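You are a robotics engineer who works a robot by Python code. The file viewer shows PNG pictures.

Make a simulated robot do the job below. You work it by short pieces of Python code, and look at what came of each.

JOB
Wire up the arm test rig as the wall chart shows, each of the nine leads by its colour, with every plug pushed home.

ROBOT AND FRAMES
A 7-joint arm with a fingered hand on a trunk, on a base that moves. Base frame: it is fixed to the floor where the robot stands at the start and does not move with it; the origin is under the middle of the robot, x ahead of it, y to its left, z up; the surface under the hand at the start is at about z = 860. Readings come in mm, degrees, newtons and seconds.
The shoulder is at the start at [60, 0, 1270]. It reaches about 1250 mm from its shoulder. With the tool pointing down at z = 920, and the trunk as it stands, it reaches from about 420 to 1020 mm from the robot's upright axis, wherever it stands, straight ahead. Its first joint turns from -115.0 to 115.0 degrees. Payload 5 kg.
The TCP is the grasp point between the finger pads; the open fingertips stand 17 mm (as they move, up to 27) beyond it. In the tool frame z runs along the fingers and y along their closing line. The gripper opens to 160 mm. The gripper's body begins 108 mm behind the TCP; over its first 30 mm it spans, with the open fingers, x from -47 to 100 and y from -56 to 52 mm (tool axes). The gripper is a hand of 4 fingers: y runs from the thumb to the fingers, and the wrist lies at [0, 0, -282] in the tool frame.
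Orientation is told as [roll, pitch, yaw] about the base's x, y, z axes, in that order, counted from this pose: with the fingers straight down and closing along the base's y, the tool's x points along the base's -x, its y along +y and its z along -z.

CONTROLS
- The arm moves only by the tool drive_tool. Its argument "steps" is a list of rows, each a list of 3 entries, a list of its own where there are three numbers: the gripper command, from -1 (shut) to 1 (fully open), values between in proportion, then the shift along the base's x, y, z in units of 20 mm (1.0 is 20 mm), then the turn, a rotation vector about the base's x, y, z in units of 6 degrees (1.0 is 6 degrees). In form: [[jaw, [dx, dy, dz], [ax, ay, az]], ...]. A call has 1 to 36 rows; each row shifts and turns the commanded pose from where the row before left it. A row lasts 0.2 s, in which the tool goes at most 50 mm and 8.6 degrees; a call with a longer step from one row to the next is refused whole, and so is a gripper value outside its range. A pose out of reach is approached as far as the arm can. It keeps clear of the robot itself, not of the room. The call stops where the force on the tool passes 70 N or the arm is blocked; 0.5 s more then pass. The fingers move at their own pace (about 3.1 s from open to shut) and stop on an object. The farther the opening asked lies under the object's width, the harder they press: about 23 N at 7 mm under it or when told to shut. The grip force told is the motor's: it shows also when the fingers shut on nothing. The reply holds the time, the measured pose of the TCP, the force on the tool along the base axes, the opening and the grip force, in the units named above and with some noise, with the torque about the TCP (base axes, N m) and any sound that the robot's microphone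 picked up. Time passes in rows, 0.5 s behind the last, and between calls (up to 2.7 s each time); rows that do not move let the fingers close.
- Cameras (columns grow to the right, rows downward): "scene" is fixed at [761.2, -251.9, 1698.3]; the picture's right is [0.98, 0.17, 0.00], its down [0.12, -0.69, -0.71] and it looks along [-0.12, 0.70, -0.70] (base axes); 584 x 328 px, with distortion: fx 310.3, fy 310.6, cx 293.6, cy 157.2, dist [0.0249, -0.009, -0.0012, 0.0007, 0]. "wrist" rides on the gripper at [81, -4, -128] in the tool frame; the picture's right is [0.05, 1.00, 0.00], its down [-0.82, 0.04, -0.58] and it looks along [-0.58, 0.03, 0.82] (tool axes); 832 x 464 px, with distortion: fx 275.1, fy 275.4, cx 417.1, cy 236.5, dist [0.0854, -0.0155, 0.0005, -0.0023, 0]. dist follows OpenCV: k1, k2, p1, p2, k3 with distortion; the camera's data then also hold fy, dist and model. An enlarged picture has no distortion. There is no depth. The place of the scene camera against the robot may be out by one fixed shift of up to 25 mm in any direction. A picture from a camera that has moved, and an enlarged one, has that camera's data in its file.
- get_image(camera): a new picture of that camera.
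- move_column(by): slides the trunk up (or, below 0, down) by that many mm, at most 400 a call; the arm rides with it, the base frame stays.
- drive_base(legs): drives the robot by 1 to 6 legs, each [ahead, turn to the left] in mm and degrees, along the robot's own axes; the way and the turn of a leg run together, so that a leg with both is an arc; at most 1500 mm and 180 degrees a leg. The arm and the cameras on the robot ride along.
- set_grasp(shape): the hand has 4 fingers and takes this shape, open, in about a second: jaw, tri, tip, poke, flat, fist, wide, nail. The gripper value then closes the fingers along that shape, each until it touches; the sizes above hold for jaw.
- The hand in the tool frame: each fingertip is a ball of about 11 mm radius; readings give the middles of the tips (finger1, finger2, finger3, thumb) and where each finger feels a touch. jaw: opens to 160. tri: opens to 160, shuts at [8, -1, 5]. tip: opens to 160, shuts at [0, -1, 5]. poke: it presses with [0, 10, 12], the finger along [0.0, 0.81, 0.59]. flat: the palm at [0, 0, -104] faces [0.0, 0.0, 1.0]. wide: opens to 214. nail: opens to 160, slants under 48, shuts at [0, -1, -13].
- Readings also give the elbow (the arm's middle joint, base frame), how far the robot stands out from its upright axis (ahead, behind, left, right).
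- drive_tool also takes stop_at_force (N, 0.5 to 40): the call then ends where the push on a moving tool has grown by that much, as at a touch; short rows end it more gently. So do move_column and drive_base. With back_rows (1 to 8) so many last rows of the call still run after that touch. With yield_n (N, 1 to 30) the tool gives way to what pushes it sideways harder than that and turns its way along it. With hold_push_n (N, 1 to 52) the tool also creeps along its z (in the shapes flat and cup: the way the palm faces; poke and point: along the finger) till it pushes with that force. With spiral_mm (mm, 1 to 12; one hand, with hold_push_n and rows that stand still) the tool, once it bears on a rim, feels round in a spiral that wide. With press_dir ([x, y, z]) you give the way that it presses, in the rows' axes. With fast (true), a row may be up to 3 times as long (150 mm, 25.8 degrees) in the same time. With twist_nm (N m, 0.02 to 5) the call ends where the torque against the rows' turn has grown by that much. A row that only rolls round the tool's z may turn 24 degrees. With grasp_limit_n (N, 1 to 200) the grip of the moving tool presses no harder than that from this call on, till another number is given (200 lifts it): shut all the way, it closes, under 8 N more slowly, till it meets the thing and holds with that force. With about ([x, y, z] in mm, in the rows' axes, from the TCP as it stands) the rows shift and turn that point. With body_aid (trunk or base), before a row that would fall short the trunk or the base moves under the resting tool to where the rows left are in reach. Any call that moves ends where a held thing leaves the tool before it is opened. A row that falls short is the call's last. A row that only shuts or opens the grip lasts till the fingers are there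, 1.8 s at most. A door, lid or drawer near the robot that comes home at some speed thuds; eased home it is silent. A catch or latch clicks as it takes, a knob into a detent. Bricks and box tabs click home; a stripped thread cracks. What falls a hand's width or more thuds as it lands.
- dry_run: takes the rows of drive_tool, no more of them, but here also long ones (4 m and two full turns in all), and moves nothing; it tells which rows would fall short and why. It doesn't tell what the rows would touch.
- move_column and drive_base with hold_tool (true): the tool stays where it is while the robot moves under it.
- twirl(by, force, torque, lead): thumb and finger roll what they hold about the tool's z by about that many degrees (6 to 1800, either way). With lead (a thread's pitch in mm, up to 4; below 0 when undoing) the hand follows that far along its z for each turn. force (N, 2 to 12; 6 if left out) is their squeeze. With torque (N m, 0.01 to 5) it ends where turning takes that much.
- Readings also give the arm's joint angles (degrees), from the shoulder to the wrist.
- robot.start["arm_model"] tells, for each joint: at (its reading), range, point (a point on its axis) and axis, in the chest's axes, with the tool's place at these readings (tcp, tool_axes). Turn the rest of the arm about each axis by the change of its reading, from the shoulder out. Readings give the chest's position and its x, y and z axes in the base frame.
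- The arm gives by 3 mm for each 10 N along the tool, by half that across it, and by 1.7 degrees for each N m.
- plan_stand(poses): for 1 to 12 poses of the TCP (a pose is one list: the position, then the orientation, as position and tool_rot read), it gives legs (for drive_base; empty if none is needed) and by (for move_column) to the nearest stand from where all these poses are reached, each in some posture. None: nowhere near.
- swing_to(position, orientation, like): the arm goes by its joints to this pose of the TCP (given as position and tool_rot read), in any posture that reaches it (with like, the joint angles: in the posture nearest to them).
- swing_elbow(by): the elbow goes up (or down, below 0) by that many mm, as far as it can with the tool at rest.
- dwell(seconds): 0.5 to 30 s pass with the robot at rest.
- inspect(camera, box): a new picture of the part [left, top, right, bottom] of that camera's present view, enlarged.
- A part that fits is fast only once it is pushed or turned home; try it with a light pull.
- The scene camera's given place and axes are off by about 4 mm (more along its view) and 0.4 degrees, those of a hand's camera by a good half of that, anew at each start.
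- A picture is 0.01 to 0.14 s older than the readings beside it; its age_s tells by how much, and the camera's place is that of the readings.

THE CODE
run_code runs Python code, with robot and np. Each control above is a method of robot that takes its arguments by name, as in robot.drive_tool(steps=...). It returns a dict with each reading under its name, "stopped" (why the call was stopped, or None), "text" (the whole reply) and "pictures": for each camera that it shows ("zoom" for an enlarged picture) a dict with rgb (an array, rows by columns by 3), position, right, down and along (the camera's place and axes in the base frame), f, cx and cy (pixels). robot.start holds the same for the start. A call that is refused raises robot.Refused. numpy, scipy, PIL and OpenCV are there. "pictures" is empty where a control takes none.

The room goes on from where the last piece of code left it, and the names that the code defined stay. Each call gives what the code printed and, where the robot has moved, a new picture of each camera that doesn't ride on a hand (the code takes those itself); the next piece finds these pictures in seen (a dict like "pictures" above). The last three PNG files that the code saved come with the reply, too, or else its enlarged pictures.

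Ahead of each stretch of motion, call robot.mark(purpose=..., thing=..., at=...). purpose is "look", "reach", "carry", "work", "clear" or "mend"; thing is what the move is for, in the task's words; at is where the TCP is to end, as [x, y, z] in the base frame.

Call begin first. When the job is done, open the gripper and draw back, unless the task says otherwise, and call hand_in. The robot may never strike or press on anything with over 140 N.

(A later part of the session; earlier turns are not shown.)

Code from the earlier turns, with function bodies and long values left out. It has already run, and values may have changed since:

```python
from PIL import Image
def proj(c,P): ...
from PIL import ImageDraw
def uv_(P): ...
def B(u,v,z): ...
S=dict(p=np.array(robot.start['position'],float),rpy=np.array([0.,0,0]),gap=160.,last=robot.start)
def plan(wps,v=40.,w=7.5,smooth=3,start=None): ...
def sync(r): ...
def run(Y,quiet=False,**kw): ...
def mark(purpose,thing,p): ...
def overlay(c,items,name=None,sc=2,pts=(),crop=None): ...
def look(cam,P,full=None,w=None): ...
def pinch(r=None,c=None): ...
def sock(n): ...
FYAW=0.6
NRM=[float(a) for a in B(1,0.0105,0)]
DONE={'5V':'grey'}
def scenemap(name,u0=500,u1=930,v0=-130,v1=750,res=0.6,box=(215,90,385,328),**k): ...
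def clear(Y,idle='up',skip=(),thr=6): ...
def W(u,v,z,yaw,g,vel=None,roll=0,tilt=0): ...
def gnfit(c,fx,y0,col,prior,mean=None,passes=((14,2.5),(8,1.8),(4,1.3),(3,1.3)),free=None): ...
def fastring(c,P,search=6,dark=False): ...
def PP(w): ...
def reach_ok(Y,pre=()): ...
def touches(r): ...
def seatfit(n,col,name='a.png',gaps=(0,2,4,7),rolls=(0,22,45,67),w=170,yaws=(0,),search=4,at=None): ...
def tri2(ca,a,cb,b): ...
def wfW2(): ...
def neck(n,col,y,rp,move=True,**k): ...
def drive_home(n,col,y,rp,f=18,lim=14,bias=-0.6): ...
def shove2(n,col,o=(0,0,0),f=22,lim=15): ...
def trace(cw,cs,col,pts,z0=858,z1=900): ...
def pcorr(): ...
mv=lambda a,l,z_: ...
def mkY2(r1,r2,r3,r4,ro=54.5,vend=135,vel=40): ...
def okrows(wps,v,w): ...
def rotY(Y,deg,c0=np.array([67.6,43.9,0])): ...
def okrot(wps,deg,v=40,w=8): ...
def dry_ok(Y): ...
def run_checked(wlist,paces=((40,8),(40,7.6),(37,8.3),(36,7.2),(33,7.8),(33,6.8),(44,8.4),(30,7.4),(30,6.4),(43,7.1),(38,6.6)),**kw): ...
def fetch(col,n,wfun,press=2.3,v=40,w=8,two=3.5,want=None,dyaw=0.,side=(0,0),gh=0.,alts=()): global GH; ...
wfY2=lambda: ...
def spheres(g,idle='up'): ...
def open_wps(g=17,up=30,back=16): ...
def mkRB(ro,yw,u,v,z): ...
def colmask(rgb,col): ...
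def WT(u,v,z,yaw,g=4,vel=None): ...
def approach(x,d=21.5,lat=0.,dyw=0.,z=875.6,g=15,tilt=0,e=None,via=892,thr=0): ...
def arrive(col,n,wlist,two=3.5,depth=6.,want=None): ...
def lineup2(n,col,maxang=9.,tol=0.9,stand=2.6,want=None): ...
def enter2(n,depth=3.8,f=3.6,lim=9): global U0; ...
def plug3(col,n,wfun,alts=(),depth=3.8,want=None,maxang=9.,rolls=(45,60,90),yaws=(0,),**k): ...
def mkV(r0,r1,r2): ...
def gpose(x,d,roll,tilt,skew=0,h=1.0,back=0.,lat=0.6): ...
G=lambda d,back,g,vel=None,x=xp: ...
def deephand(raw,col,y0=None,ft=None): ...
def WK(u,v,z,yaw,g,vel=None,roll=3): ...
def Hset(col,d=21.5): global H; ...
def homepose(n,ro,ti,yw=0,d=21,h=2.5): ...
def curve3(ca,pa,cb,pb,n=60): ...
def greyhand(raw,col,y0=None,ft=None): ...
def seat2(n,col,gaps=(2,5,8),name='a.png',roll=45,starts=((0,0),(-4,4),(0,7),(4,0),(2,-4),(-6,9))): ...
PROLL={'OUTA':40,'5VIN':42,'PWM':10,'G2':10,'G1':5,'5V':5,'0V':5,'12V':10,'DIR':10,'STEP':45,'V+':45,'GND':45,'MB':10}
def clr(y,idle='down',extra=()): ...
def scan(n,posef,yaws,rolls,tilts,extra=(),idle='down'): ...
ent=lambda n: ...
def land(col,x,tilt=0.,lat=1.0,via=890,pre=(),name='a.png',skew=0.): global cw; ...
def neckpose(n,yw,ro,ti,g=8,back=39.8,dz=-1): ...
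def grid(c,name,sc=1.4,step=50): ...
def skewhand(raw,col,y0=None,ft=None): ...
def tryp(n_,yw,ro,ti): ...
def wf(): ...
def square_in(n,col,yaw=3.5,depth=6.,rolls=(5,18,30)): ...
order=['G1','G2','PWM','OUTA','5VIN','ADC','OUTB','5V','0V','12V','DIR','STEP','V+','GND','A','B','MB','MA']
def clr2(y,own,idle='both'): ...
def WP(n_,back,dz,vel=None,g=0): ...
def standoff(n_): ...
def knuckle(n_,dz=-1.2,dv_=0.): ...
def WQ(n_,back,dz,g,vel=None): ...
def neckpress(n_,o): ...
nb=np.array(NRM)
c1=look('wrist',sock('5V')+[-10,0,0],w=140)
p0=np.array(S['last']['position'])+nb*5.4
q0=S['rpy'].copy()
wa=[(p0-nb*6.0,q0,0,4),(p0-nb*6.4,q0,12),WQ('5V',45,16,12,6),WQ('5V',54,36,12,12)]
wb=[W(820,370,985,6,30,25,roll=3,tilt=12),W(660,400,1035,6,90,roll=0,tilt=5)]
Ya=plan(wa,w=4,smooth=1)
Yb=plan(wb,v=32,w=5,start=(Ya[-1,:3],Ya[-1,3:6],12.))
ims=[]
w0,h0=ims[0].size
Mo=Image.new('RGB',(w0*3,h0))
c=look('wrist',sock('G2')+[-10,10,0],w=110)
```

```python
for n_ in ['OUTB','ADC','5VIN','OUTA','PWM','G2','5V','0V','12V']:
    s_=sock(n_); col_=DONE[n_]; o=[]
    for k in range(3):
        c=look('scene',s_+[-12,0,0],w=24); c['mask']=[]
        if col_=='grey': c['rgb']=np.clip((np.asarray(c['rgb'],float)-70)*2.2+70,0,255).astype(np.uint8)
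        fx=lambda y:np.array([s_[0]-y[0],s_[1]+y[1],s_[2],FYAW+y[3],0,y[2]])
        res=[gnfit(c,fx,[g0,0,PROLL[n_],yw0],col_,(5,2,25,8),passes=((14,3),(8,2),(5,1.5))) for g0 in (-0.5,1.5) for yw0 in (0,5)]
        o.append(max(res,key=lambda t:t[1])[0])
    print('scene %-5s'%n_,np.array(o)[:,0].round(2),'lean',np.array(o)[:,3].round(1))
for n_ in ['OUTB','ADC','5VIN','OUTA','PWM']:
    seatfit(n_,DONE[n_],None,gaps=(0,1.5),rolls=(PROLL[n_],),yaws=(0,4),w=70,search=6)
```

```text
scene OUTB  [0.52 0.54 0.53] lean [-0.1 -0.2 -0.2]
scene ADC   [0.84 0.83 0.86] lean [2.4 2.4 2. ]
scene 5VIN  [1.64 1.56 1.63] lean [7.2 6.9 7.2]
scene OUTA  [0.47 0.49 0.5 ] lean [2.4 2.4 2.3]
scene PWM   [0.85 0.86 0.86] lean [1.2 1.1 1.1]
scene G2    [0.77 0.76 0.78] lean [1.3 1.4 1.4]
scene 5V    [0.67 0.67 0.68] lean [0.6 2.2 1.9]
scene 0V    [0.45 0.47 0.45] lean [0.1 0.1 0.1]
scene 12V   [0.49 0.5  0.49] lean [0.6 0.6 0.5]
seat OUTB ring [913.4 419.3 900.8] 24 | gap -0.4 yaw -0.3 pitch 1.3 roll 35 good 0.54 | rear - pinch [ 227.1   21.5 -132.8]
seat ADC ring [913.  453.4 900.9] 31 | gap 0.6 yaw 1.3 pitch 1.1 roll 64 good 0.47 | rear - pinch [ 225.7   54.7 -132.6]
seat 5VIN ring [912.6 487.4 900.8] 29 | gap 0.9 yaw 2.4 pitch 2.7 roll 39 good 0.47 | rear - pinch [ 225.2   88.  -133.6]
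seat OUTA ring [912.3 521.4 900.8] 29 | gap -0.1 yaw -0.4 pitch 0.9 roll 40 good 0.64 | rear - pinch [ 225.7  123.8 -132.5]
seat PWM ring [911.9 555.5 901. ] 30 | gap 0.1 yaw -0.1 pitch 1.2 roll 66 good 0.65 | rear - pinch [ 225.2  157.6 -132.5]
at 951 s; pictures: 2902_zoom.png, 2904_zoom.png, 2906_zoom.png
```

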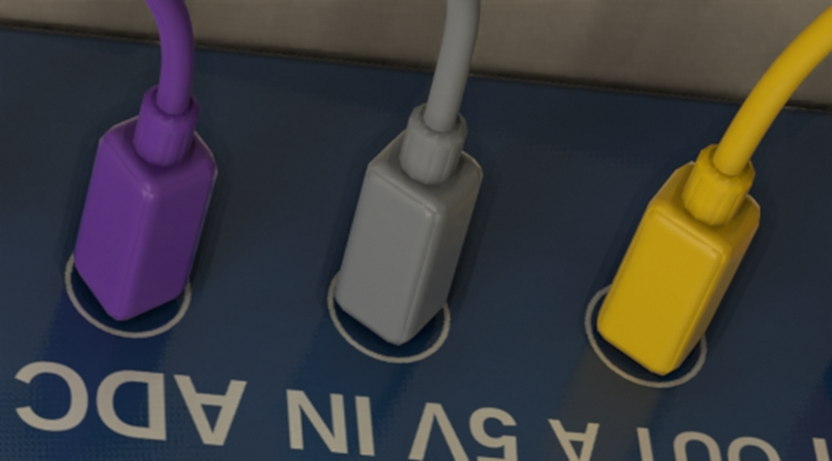

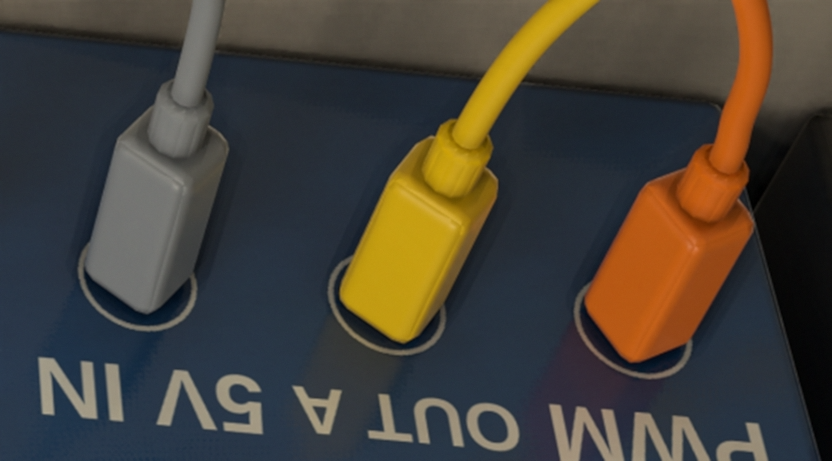

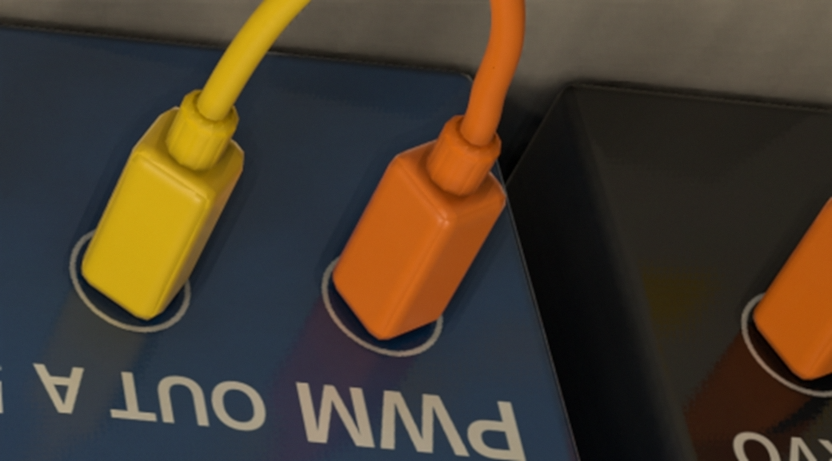

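```python
def WQ(n_,back,dz,g,vel=None): 
    s_=sock(n_); return W(s_[0]-back,s_[1]+0.7,s_[2]+dz,6+FYAW,g,vel,roll=4.5,tilt=16)
n_='5VIN'
for b_,g in ((39,12),(34,5)): w=WQ(n_,b_,6.5,g); print(clr2(np.r_[w[0],w[1],g],n_)[:4])
sync(S['last']); S['gap']=70.
wb=[W(800,465,985,6,16,roll=3,tilt=12),WQ(n_,54,40,12,22),WQ(n_,45,16,12,10),WQ(n_,40.5,7.0,12,4)]
Yb=plan(wb,v=34,w=5); bad=clear(Yb[1:-3],'both',thr=8); print(len(Yb))
if dry_ok(Yb):
    mark('mend','grey plug at CONTROLLER 5V IN, press it flush again',wb[-1][0]); r=run(Yb)
    y,rp=seatfit(n_,'grey',gaps=(0,1.5),rolls=(40,),yaws=(0,4),w=200)
    c=look('wrist',sock(n_)+[-14,0,0],w=200); f=fastring(c,sock(n_),4); print(f['P'].round(1),f['score'],(pinch(c=c)-f['P']).round(1),(pinch()-sock(n_)).round(1))
```

```text
[(1.1, 'plug ADC', 'thumb'), (5.2, 'plug OUTA', 'finger'), (8.5, 'gripper', 'idle'), (8.7, 'controller', 'idle')]
[(2.6, 'plug ADC', 'thumb'), (3.5, 'gripper', 'idle'), (3.8, 'controller', 'idle'), (6.0, 'plug OUTA', 'finger')]
clear: {} of 13
17
stopped: None | uvz [873.6 489.7 912.7] | time=955.0 position=[713.4, 702.9, 912.7] tool_rot=[4.4, -15.7, 20.6] contact_force=[-1.0, -0.3, 0.4] wrist_torque=[-0.02, 0.0, -0.01] finger_gap=11.4 grip_force=0.0 fingertips=[[29.9, 124.3, -13.6], [0.2, 15.4, 5.6], [-30.3, 124.6, -15.1], [0.2, -19.8, 3.7]] joint angles=[-16.6, 43.1, -16.4, 78.8, 12.1, 43.6, -72.4]
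   > touch: [-, -, -, [-6.5, -14.7, 13.5]]
   > joints allow a turn about the tool's z of: [70.0, -140.0]
   err [2.2 2.3 0.8] rows 16
seat 5VIN ring [912.6 487.6 900.6] 18 | gap 1.7 yaw 2.3 pitch 0.9 roll 60 good 0.33 | rear - pinch [ 7.7 -4.6 -8.3]
[912.6 487.6 900.6] 17.960749 [-36.7   2.6   7.7] [-37.8   2.3   7.8]
at 955 s; pictures: scene, a.png
```

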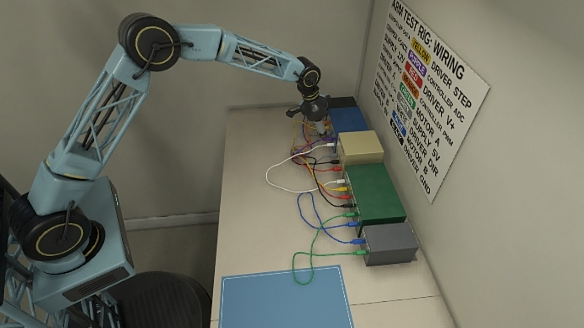

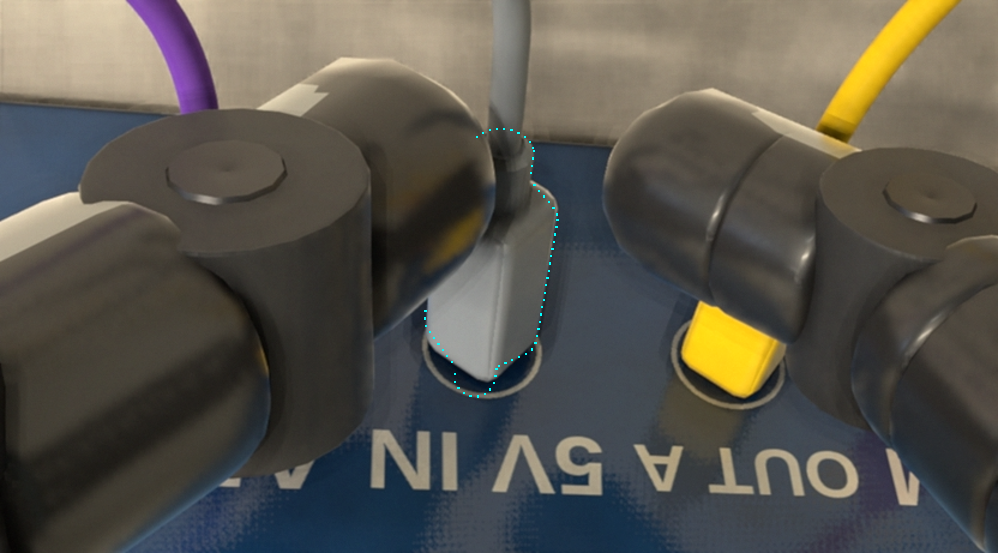

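```python
r=neckpress('5VIN',(-0.4,-1.2,-2.3))
y,rp=seatfit('5VIN','grey',gaps=(0,1.5),rolls=(40,55),yaws=(0,),w=160)
c=look('scene',sock('5VIN')+[-14,0,0],w=24); overlay(c,[],'c.png',1.6)
```

```text
shut None 0.1 16.9 [[30.6, 117.2, -7.3], [0.4, 6.0, 5.5], [-30.4, 117.9, -8.9], [0.2, -9.2, 4.2]] [None, None, None, [-3.8, -4.9, 8.4]] [-1.7 -0.5  1. ] [-38.7   2.    7.4]
stopped: stopped in row 4: the force on the tool changed by as much as was asked; the commanded pose now lies on the row's line, as far along as the tool got | uvz [874.3 487.3 911.5] | time=958.2 position=[714.7, 700.7, 911.5] tool_rot=[4.4, -15.6, 20.4] contact_force=[-5.2, -4.2, 2.1] wrist_torque=[-0.01, 0.03, -0.12] finger_gap=0.1 grip_force=19.1 fingertips=[[29.9, 103.9, 1.1], [0.4, 6.0, 5.5], [-30.3, 94.5, 4.7], [-0.4, -8.4, 2.3]] joint angles=[-16.4, 43.3, -16.2, 78.8, 12.1, 43.6, -72.4]
   > joints allow a turn about the tool's z of: [80.0, -140.0]
   > stopped in row 4: the force on the tool changed by as much as was asked; the commanded pose now lies on the row's line, as far along as the tool got
force [-6.1 -2.7  2.1] pinch [-37.1  -0.2   6.6]
seat 5VIN ring [912.6 488.8 901.3] 12 | gap 1.1 yaw 0.1 pitch -0.3 roll 42 good 0.48 | rear - pinch [ 9.2 -0.5 -6.4]
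at 958 s; pictures: scene, a.png, c.png
```

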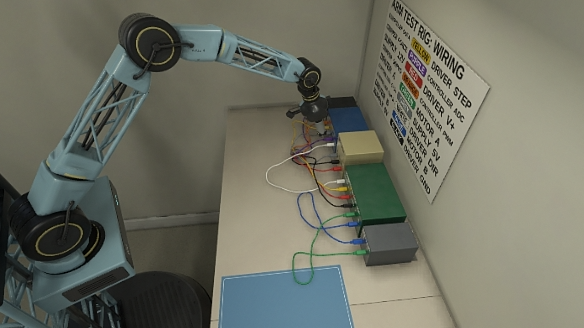

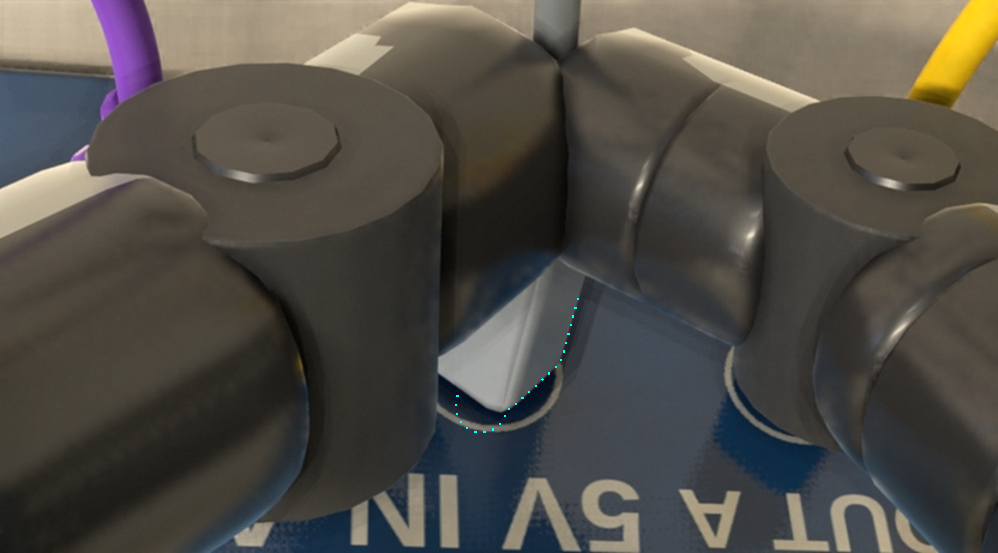

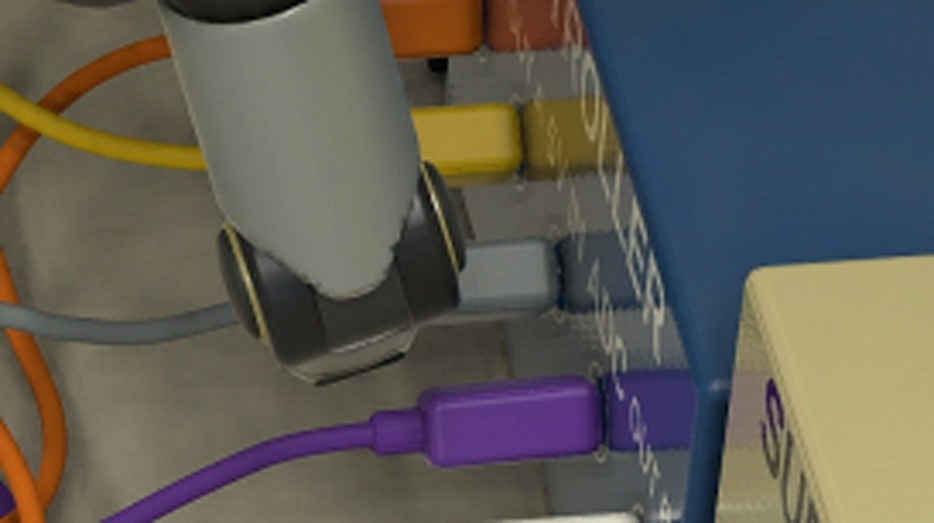

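```python
from scipy.ndimage import map_coordinates
def mirror(names,name='a.png'):
    ims=[]
    for n_ in names:
        s_=sock(n_); acc=None
        for k in range(4):
            c=look('scene',s_,w=8); a_=np.asarray(c['rgb'],float); acc=a_ if acc is None else acc+a_
        us=np.arange(-7,7,0.04); vs=np.arange(14,-14,-0.1)
        P=np.array([[B(s_[0]+u_,s_[1]+v_,s_[2]) for u_ in (us[0],us[-1])] for v_ in vs])
        Q=np.array([[proj(c,p)[0] for p in row] for row in P]); t=np.linspace(0,1,len(us))[None,:,None]; G=Q[:,:1]*(1-t)+Q[:,1:]*t
        im=np.stack([map_coordinates(acc[...,k]/4,[G[...,1],G[...,0]],order=1) for k in range(3)],-1)
        I=Image.fromarray(np.clip(im*1.6,0,255).astype(np.uint8)); D=ImageDraw.Draw(I); D.text((3,3),n_,fill=(255,255,0))
        for u_ in (-2,-1,0,1,2): a=(u_+7)/0.04; D.line([a,0,a,14 if u_ else 30],fill=(0,255,255))
        ims.append(I)
    w0,h0=ims[0].size; k=len(ims); Mo=Image.new('RGB',(w0*min(k,4),h0*((k+3)//4)))
    for i,I in enumerate(ims): Mo.paste(I,((i%4)*w0,(i//4)*h0))
    Mo.save(name)
mirror(['OUTA','5VIN','ADC','OUTB','PWM','5V','GND','B'])
```

```text
at 958 s; pictures: a.png
```

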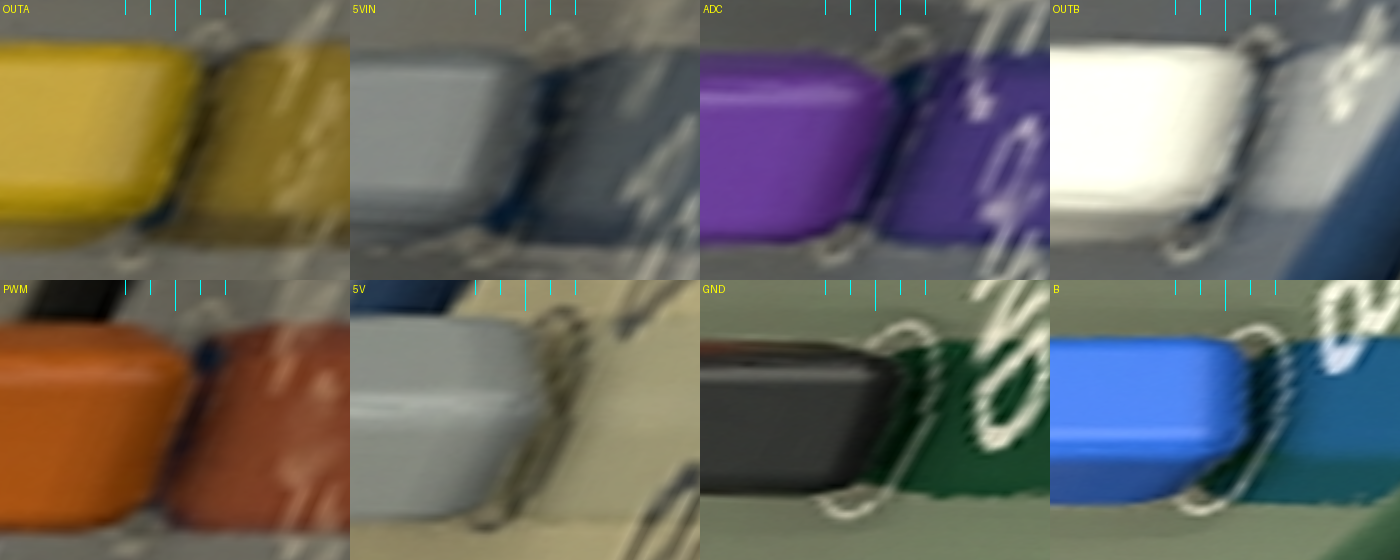

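```python
nb=np.array(NRM); p0=S['p'].copy(); q0=S['rpy'].copy()
print('NRM',NRM,'pinch',pinch(S['last']) if 'pinch' in globals() else None, sock('5VIN'))
wa=[(p0-nb*2.5,q0,0,4),(p0-nb*3,q0,12),WQ('5VIN',45,16,12,6),WQ('5VIN',54,38,12,12)]
Ya=plan(wa,w=4,smooth=1)
print(len(Ya)); print(np.round(Ya,1))
reach_ok(Ya); clear(Ya,'both',skip=('5VIN',))
st=(Ya[-1][:3],Ya[-1][3:6],Ya[-1][6])
wb=[W(815,480,985,6,30,25,roll=3,tilt=12),W(660,430,1035,6,90,roll=0,tilt=5)]
Yb=plan(wb,start=st)
print(len(Yb)); print(np.round(Yb,1)); clear(Yb,'both')
```

```text
NRM [0.9617867514331616, 0.2740009028591798, 0.0] pinch [875.54023782 487.7665407  906.79441295] [912.6426704  487.97960118 900.23253118]
7
[[714.7 700.7 911.5   4.4 -15.6  20.4   0. ]
 [712.2 700.  911.5   4.4 -15.6  20.4   3.1]
 [711.6 699.9 911.9   4.4 -15.6  20.4  12. ]
 [709.  699.6 916.8   4.6 -15.8  20.5  12. ]
 [706.2 699.3 922.5   4.7 -15.9  20.6  12. ]
 [702.2 698.2 932.7   4.7 -15.9  20.6  12. ]
 [698.1 697.1 942.9   4.7 -15.9  20.6  12. ]]
clear: {'plug ADC': (2.2, 'thumb', 0)} of 7
12
[[ 6.9810e+02  6.9710e+02  9.4290e+02  4.7000e+00 -1.5900e+01  2.0600e+01
   1.2000e+01]
 [ 6.9340e+02  6.9470e+02  9.4850e+02  4.5000e+00 -1.5500e+01  2.0600e+01
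   1.4100e+01]
 [ 6.8400e+02  6.9010e+02  9.5970e+02  4.1000e+00 -1.4500e+01  2.0600e+01
   1.8400e+01]
 [ 6.6930e+02  6.8250e+02  9.7590e+02  3.5000e+00 -1.3100e+01  2.0700e+01
   2.5100e+01]
 [ 6.5210e+02  6.7260e+02  9.8910e+02  3.0000e+00 -1.1800e+01  2.0700e+01
   3.2800e+01]
 [ 6.3220e+02  6.6020e+02  9.9950e+02  2.5000e+00 -1.0600e+01  2.0800e+01
   4.1600e+01]
 [ 6.1030e+02  6.4590e+02  1.0076e+03  2.0000e+00 -9.5000e+00  2.0900e+01
   5.1300e+01]
 [ 5.8840e+02  6.3160e+02  1.0157e+03  1.5000e+00 -8.4000e+00  2.1000e+01
   6.1000e+01]
 [ 5.6650e+02  6.1730e+02  1.0237e+03  1.0000e+00 -7.3000e+00  2.1100e+01
   7.0700e+01]
 [ 5.4460e+02  6.0310e+02  1.0318e+03  5.0000e-01 -6.1000e+00  2.1200e+01
   8.0300e+01]
 [ 5.3000e+02  5.9350e+02  1.0372e+03  2.0000e-01 -5.4000e+00  2.1300e+01
   8.6800e+01]
 [ 5.2270e+02  5.8880e+02  1.0399e+03 -0.0000e+00 -5.0000e+00  2.1300e+01
   9.0000e+01]]
clear: {} of 12
at 958 s; pictures: scene
```

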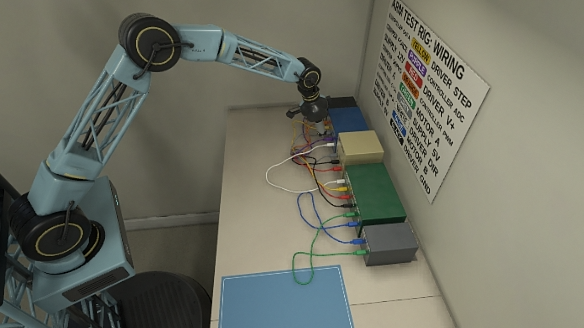

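```python
mark('clear','grey lead plug at 5V IN',Yb[-1][:3])
r=run(Ya)
print(touches(r), r['contact_force'])
ok = (not r['stopped']) and all(t is None or (np.isscalar(t) and t<1.5) for t in touches(r)) and np.linalg.norm(r['contact_force'])<4
print('ok',ok)
if ok and reach_ok(plan(wb)):
    r=run(plan(wb)); print(touches(r))
```

```text
stopped: None | uvz [859.5 490.3 940.8] | time=960.5 position=[699.7, 699.7, 940.8] tool_rot=[4.9, -16.1, 20.5] contact_force=[-0.1, 0.4, 0.3] wrist_torque=[-0.03, 0.01, 0.02] finger_gap=12.7 grip_force=0.0 fingertips=[[30.6, 124.1, -15.1], [0.7, 16.6, 4.8], [-29.7, 121.1, -12.0], [0.4, -20.2, 4.2]] joint angles=[-17.3, 40.0, -16.3, 80.7, 11.2, 44.3, -71.7]
   > joints allow a turn about the tool's z of: [70.0, -140.0]
   err [ 1.6  2.6 -2.1] rows 6
[None, None, None, None] [-0.1, 0.4, 0.3]
ok True
stopped: None | uvz [ 664.   432.4 1040.7] | time=963.2 position=[526.4, 592.3, 1040.7] tool_rot=[0.1, -5.3, 21.5] contact_force=[0.8, -0.4, 0.6] wrist_torque=[0.07, 0.01, 0.03] finger_gap=72.9 grip_force=0.1 fingertips=[[30.6, 124.1, -15.1], [-0.5, 48.4, 6.8], [-29.7, 121.1, -12.0], [-0.6, -49.3, 3.7]] joint angles=[-26.4, 20.0, -18.5, 98.9, 4.5, 57.5, -64.1]
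   > joints allow a turn about the tool's z of: [0.0, -120.0]
   err [3.7 3.5 0.8] rows 11
[None, None, None, None]
at 963 s; pictures: scene
```

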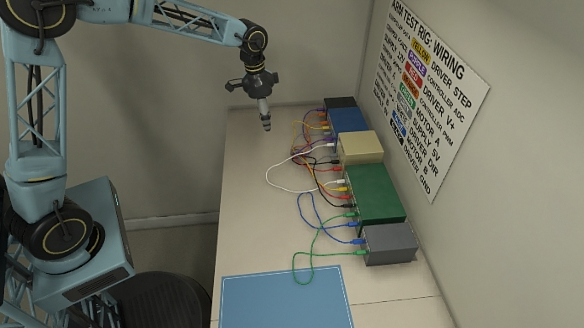

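```python
for n_ in order:
    try:
        print(n_, standoff(n_))
    except Exception as e:
        print(n_, 'ERR', e)
scenemap('m.png',u0=560,u1=960,v0=-130,v1=750,res=0.6,box=(235,85,400,310))
```

```text
G1    purple  stand-off 0.9 side -1.3 roll 37 good 0.51
G1 [ 0.93001015 -1.32350047 36.83166849]
G2    orange  stand-off 0.8 side -1.1 roll 62 good 0.56
G2 [ 0.77312451 -1.09738419 61.52725527]
PWM   orange  stand-off 0.9 side -0.7 roll 59 good 0.59
PWM [ 0.88118989 -0.71793315 59.34633965]
OUTA  yellow  stand-off 0.6 side -0.4 roll 40 good 0.54
OUTA [ 0.62650369 -0.40793153 39.87944578]
5VIN  grey    stand-off 1.1 side -1.5 roll 45 good 0.16
5VIN [ 1.09668694 -1.45505252 45.03726893]
ADC   purple  stand-off 0.8 side -1.2 roll 54 good 0.44
ADC [ 0.83749795 -1.15508788 54.05215111]
OUTB  white   stand-off 0.5 side -0.3 roll 36 good 0.37
OUTB [ 0.52925237 -0.29676812 35.63825374]
5V    grey    stand-off 0.7 side 0.0 roll 16 good 0.20
5V [ 0.70581393  0.01788449 16.27548984]
0V    black   stand-off 0.5 side 0.3 roll 70 good 0.45
0V [ 0.47565096  0.25416515 70.31572298]
12V   red     stand-off 0.5 side -0.1 roll 17 good 0.57
12V [ 0.49802673 -0.06765991 16.89623614]
DIR   white   stand-off 0.5 side 0.1 roll 53 good 0.35
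DIR [ 0.478587    0.11730128 52.78808871]
STEP  yellow  stand-off 0.7 side 0.3 roll 47 good 0.58
STEP [ 0.72803265  0.32732626 46.60269242]
V+    red     stand-off 0.6 side 0.5 roll 40 good 0.54
V+ [ 0.61440184  0.49371966 39.97138786]
GND   black   stand-off 0.3 side 0.3 roll 41 good 0.39
GND [ 0.30047417  0.34095785 40.99753203]
A     green   stand-off 0.5 side 0.0 roll 16 good 0.48
A [4.74545029e-01 6.45801838e-03 1.59505842e+01]
B     blue    stand-off 0.4 side -0.1 roll 10 good 0.56
B [ 0.40574972 -0.14852087  9.5009077 ]
MB    blue    stand-off 0.4 side 0.3 roll 45 good 0.57
MB [ 0.40512236  0.2987855  44.91673436]
MA    green   stand-off 0.4 side 0.2 roll 11 good 0.46
MA [ 0.3618837   0.1559939  11.32938298]
at 963 s; pictures: m.png
```

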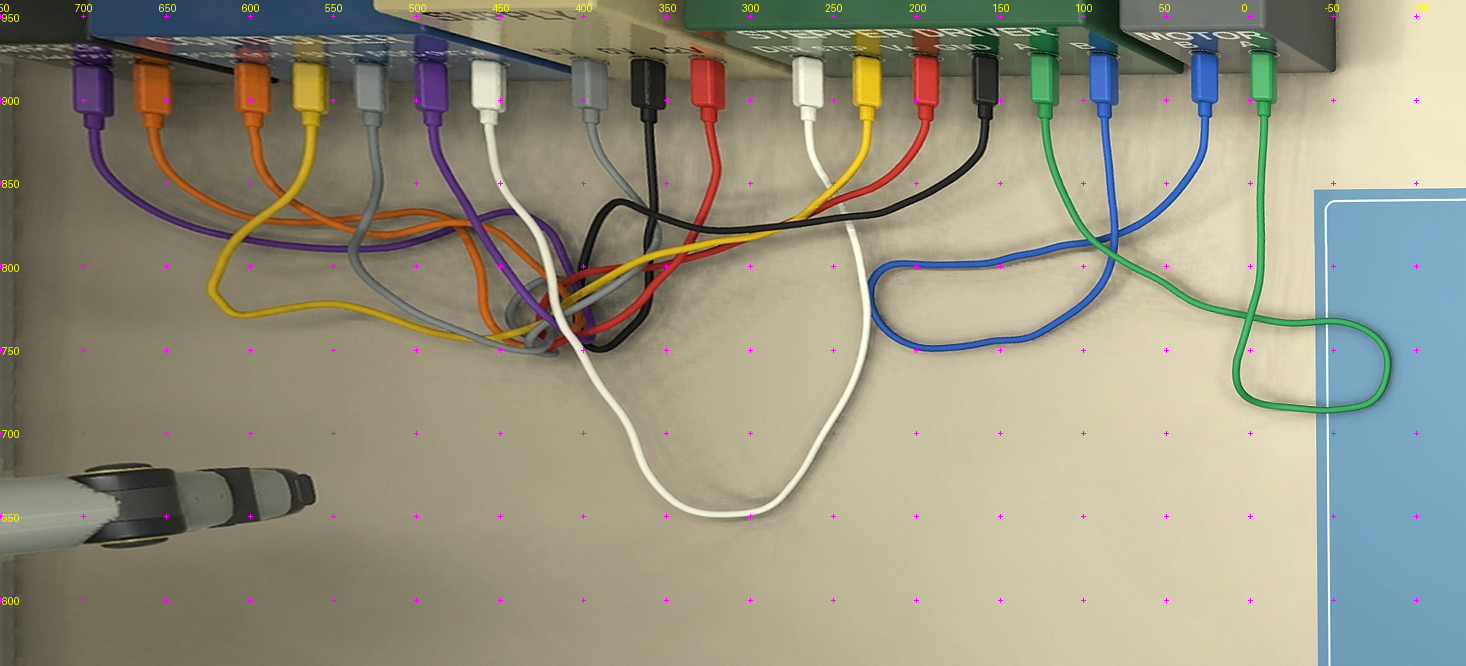

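```python
mirror(['OUTA','5VIN','ADC','OUTB'],name='a.png')
from PIL import Image
z=robot.inspect(camera='scene',box=[365,0,500,210])['pictures']['zoom']
Image.fromarray(z['rgb']).save('chart.png')
w_=robot.get_image(camera='wrist')['pictures']['wrist']
Image.fromarray(w_['rgb']).save('w.png')
```

```text
at 963 s; pictures: a.png, chart.png, w.png
```

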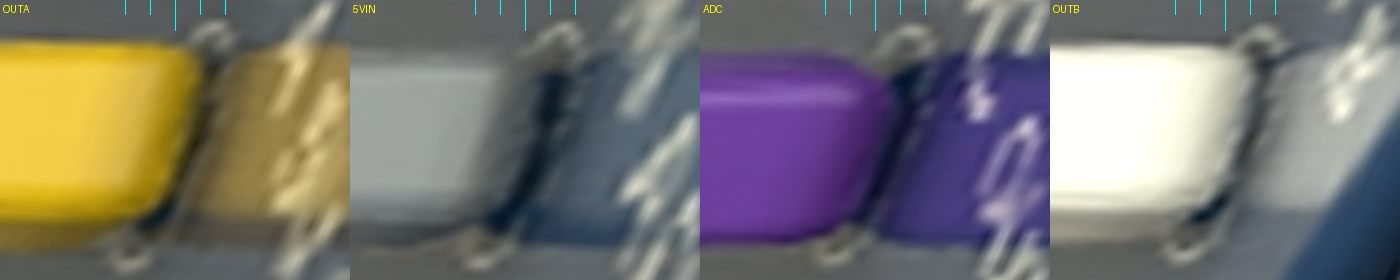

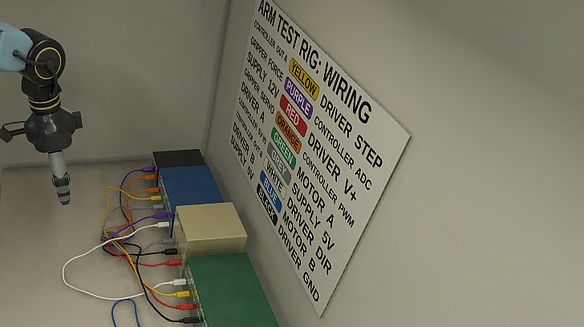

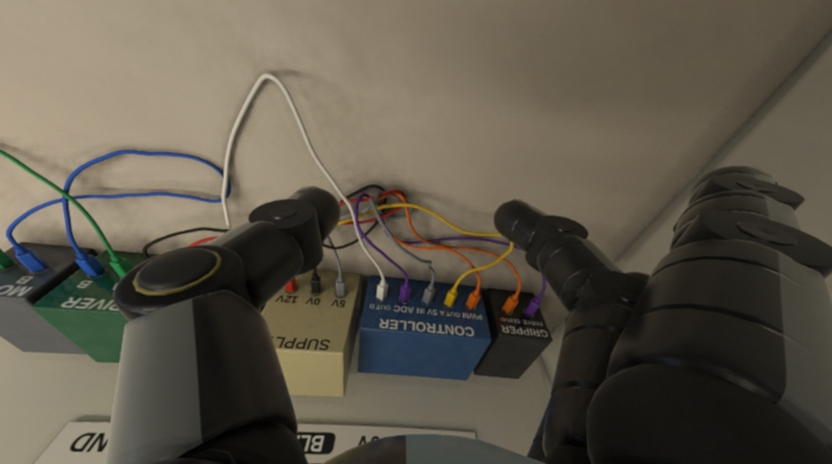

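Request:
hand_in()

```text
Handed in.
```

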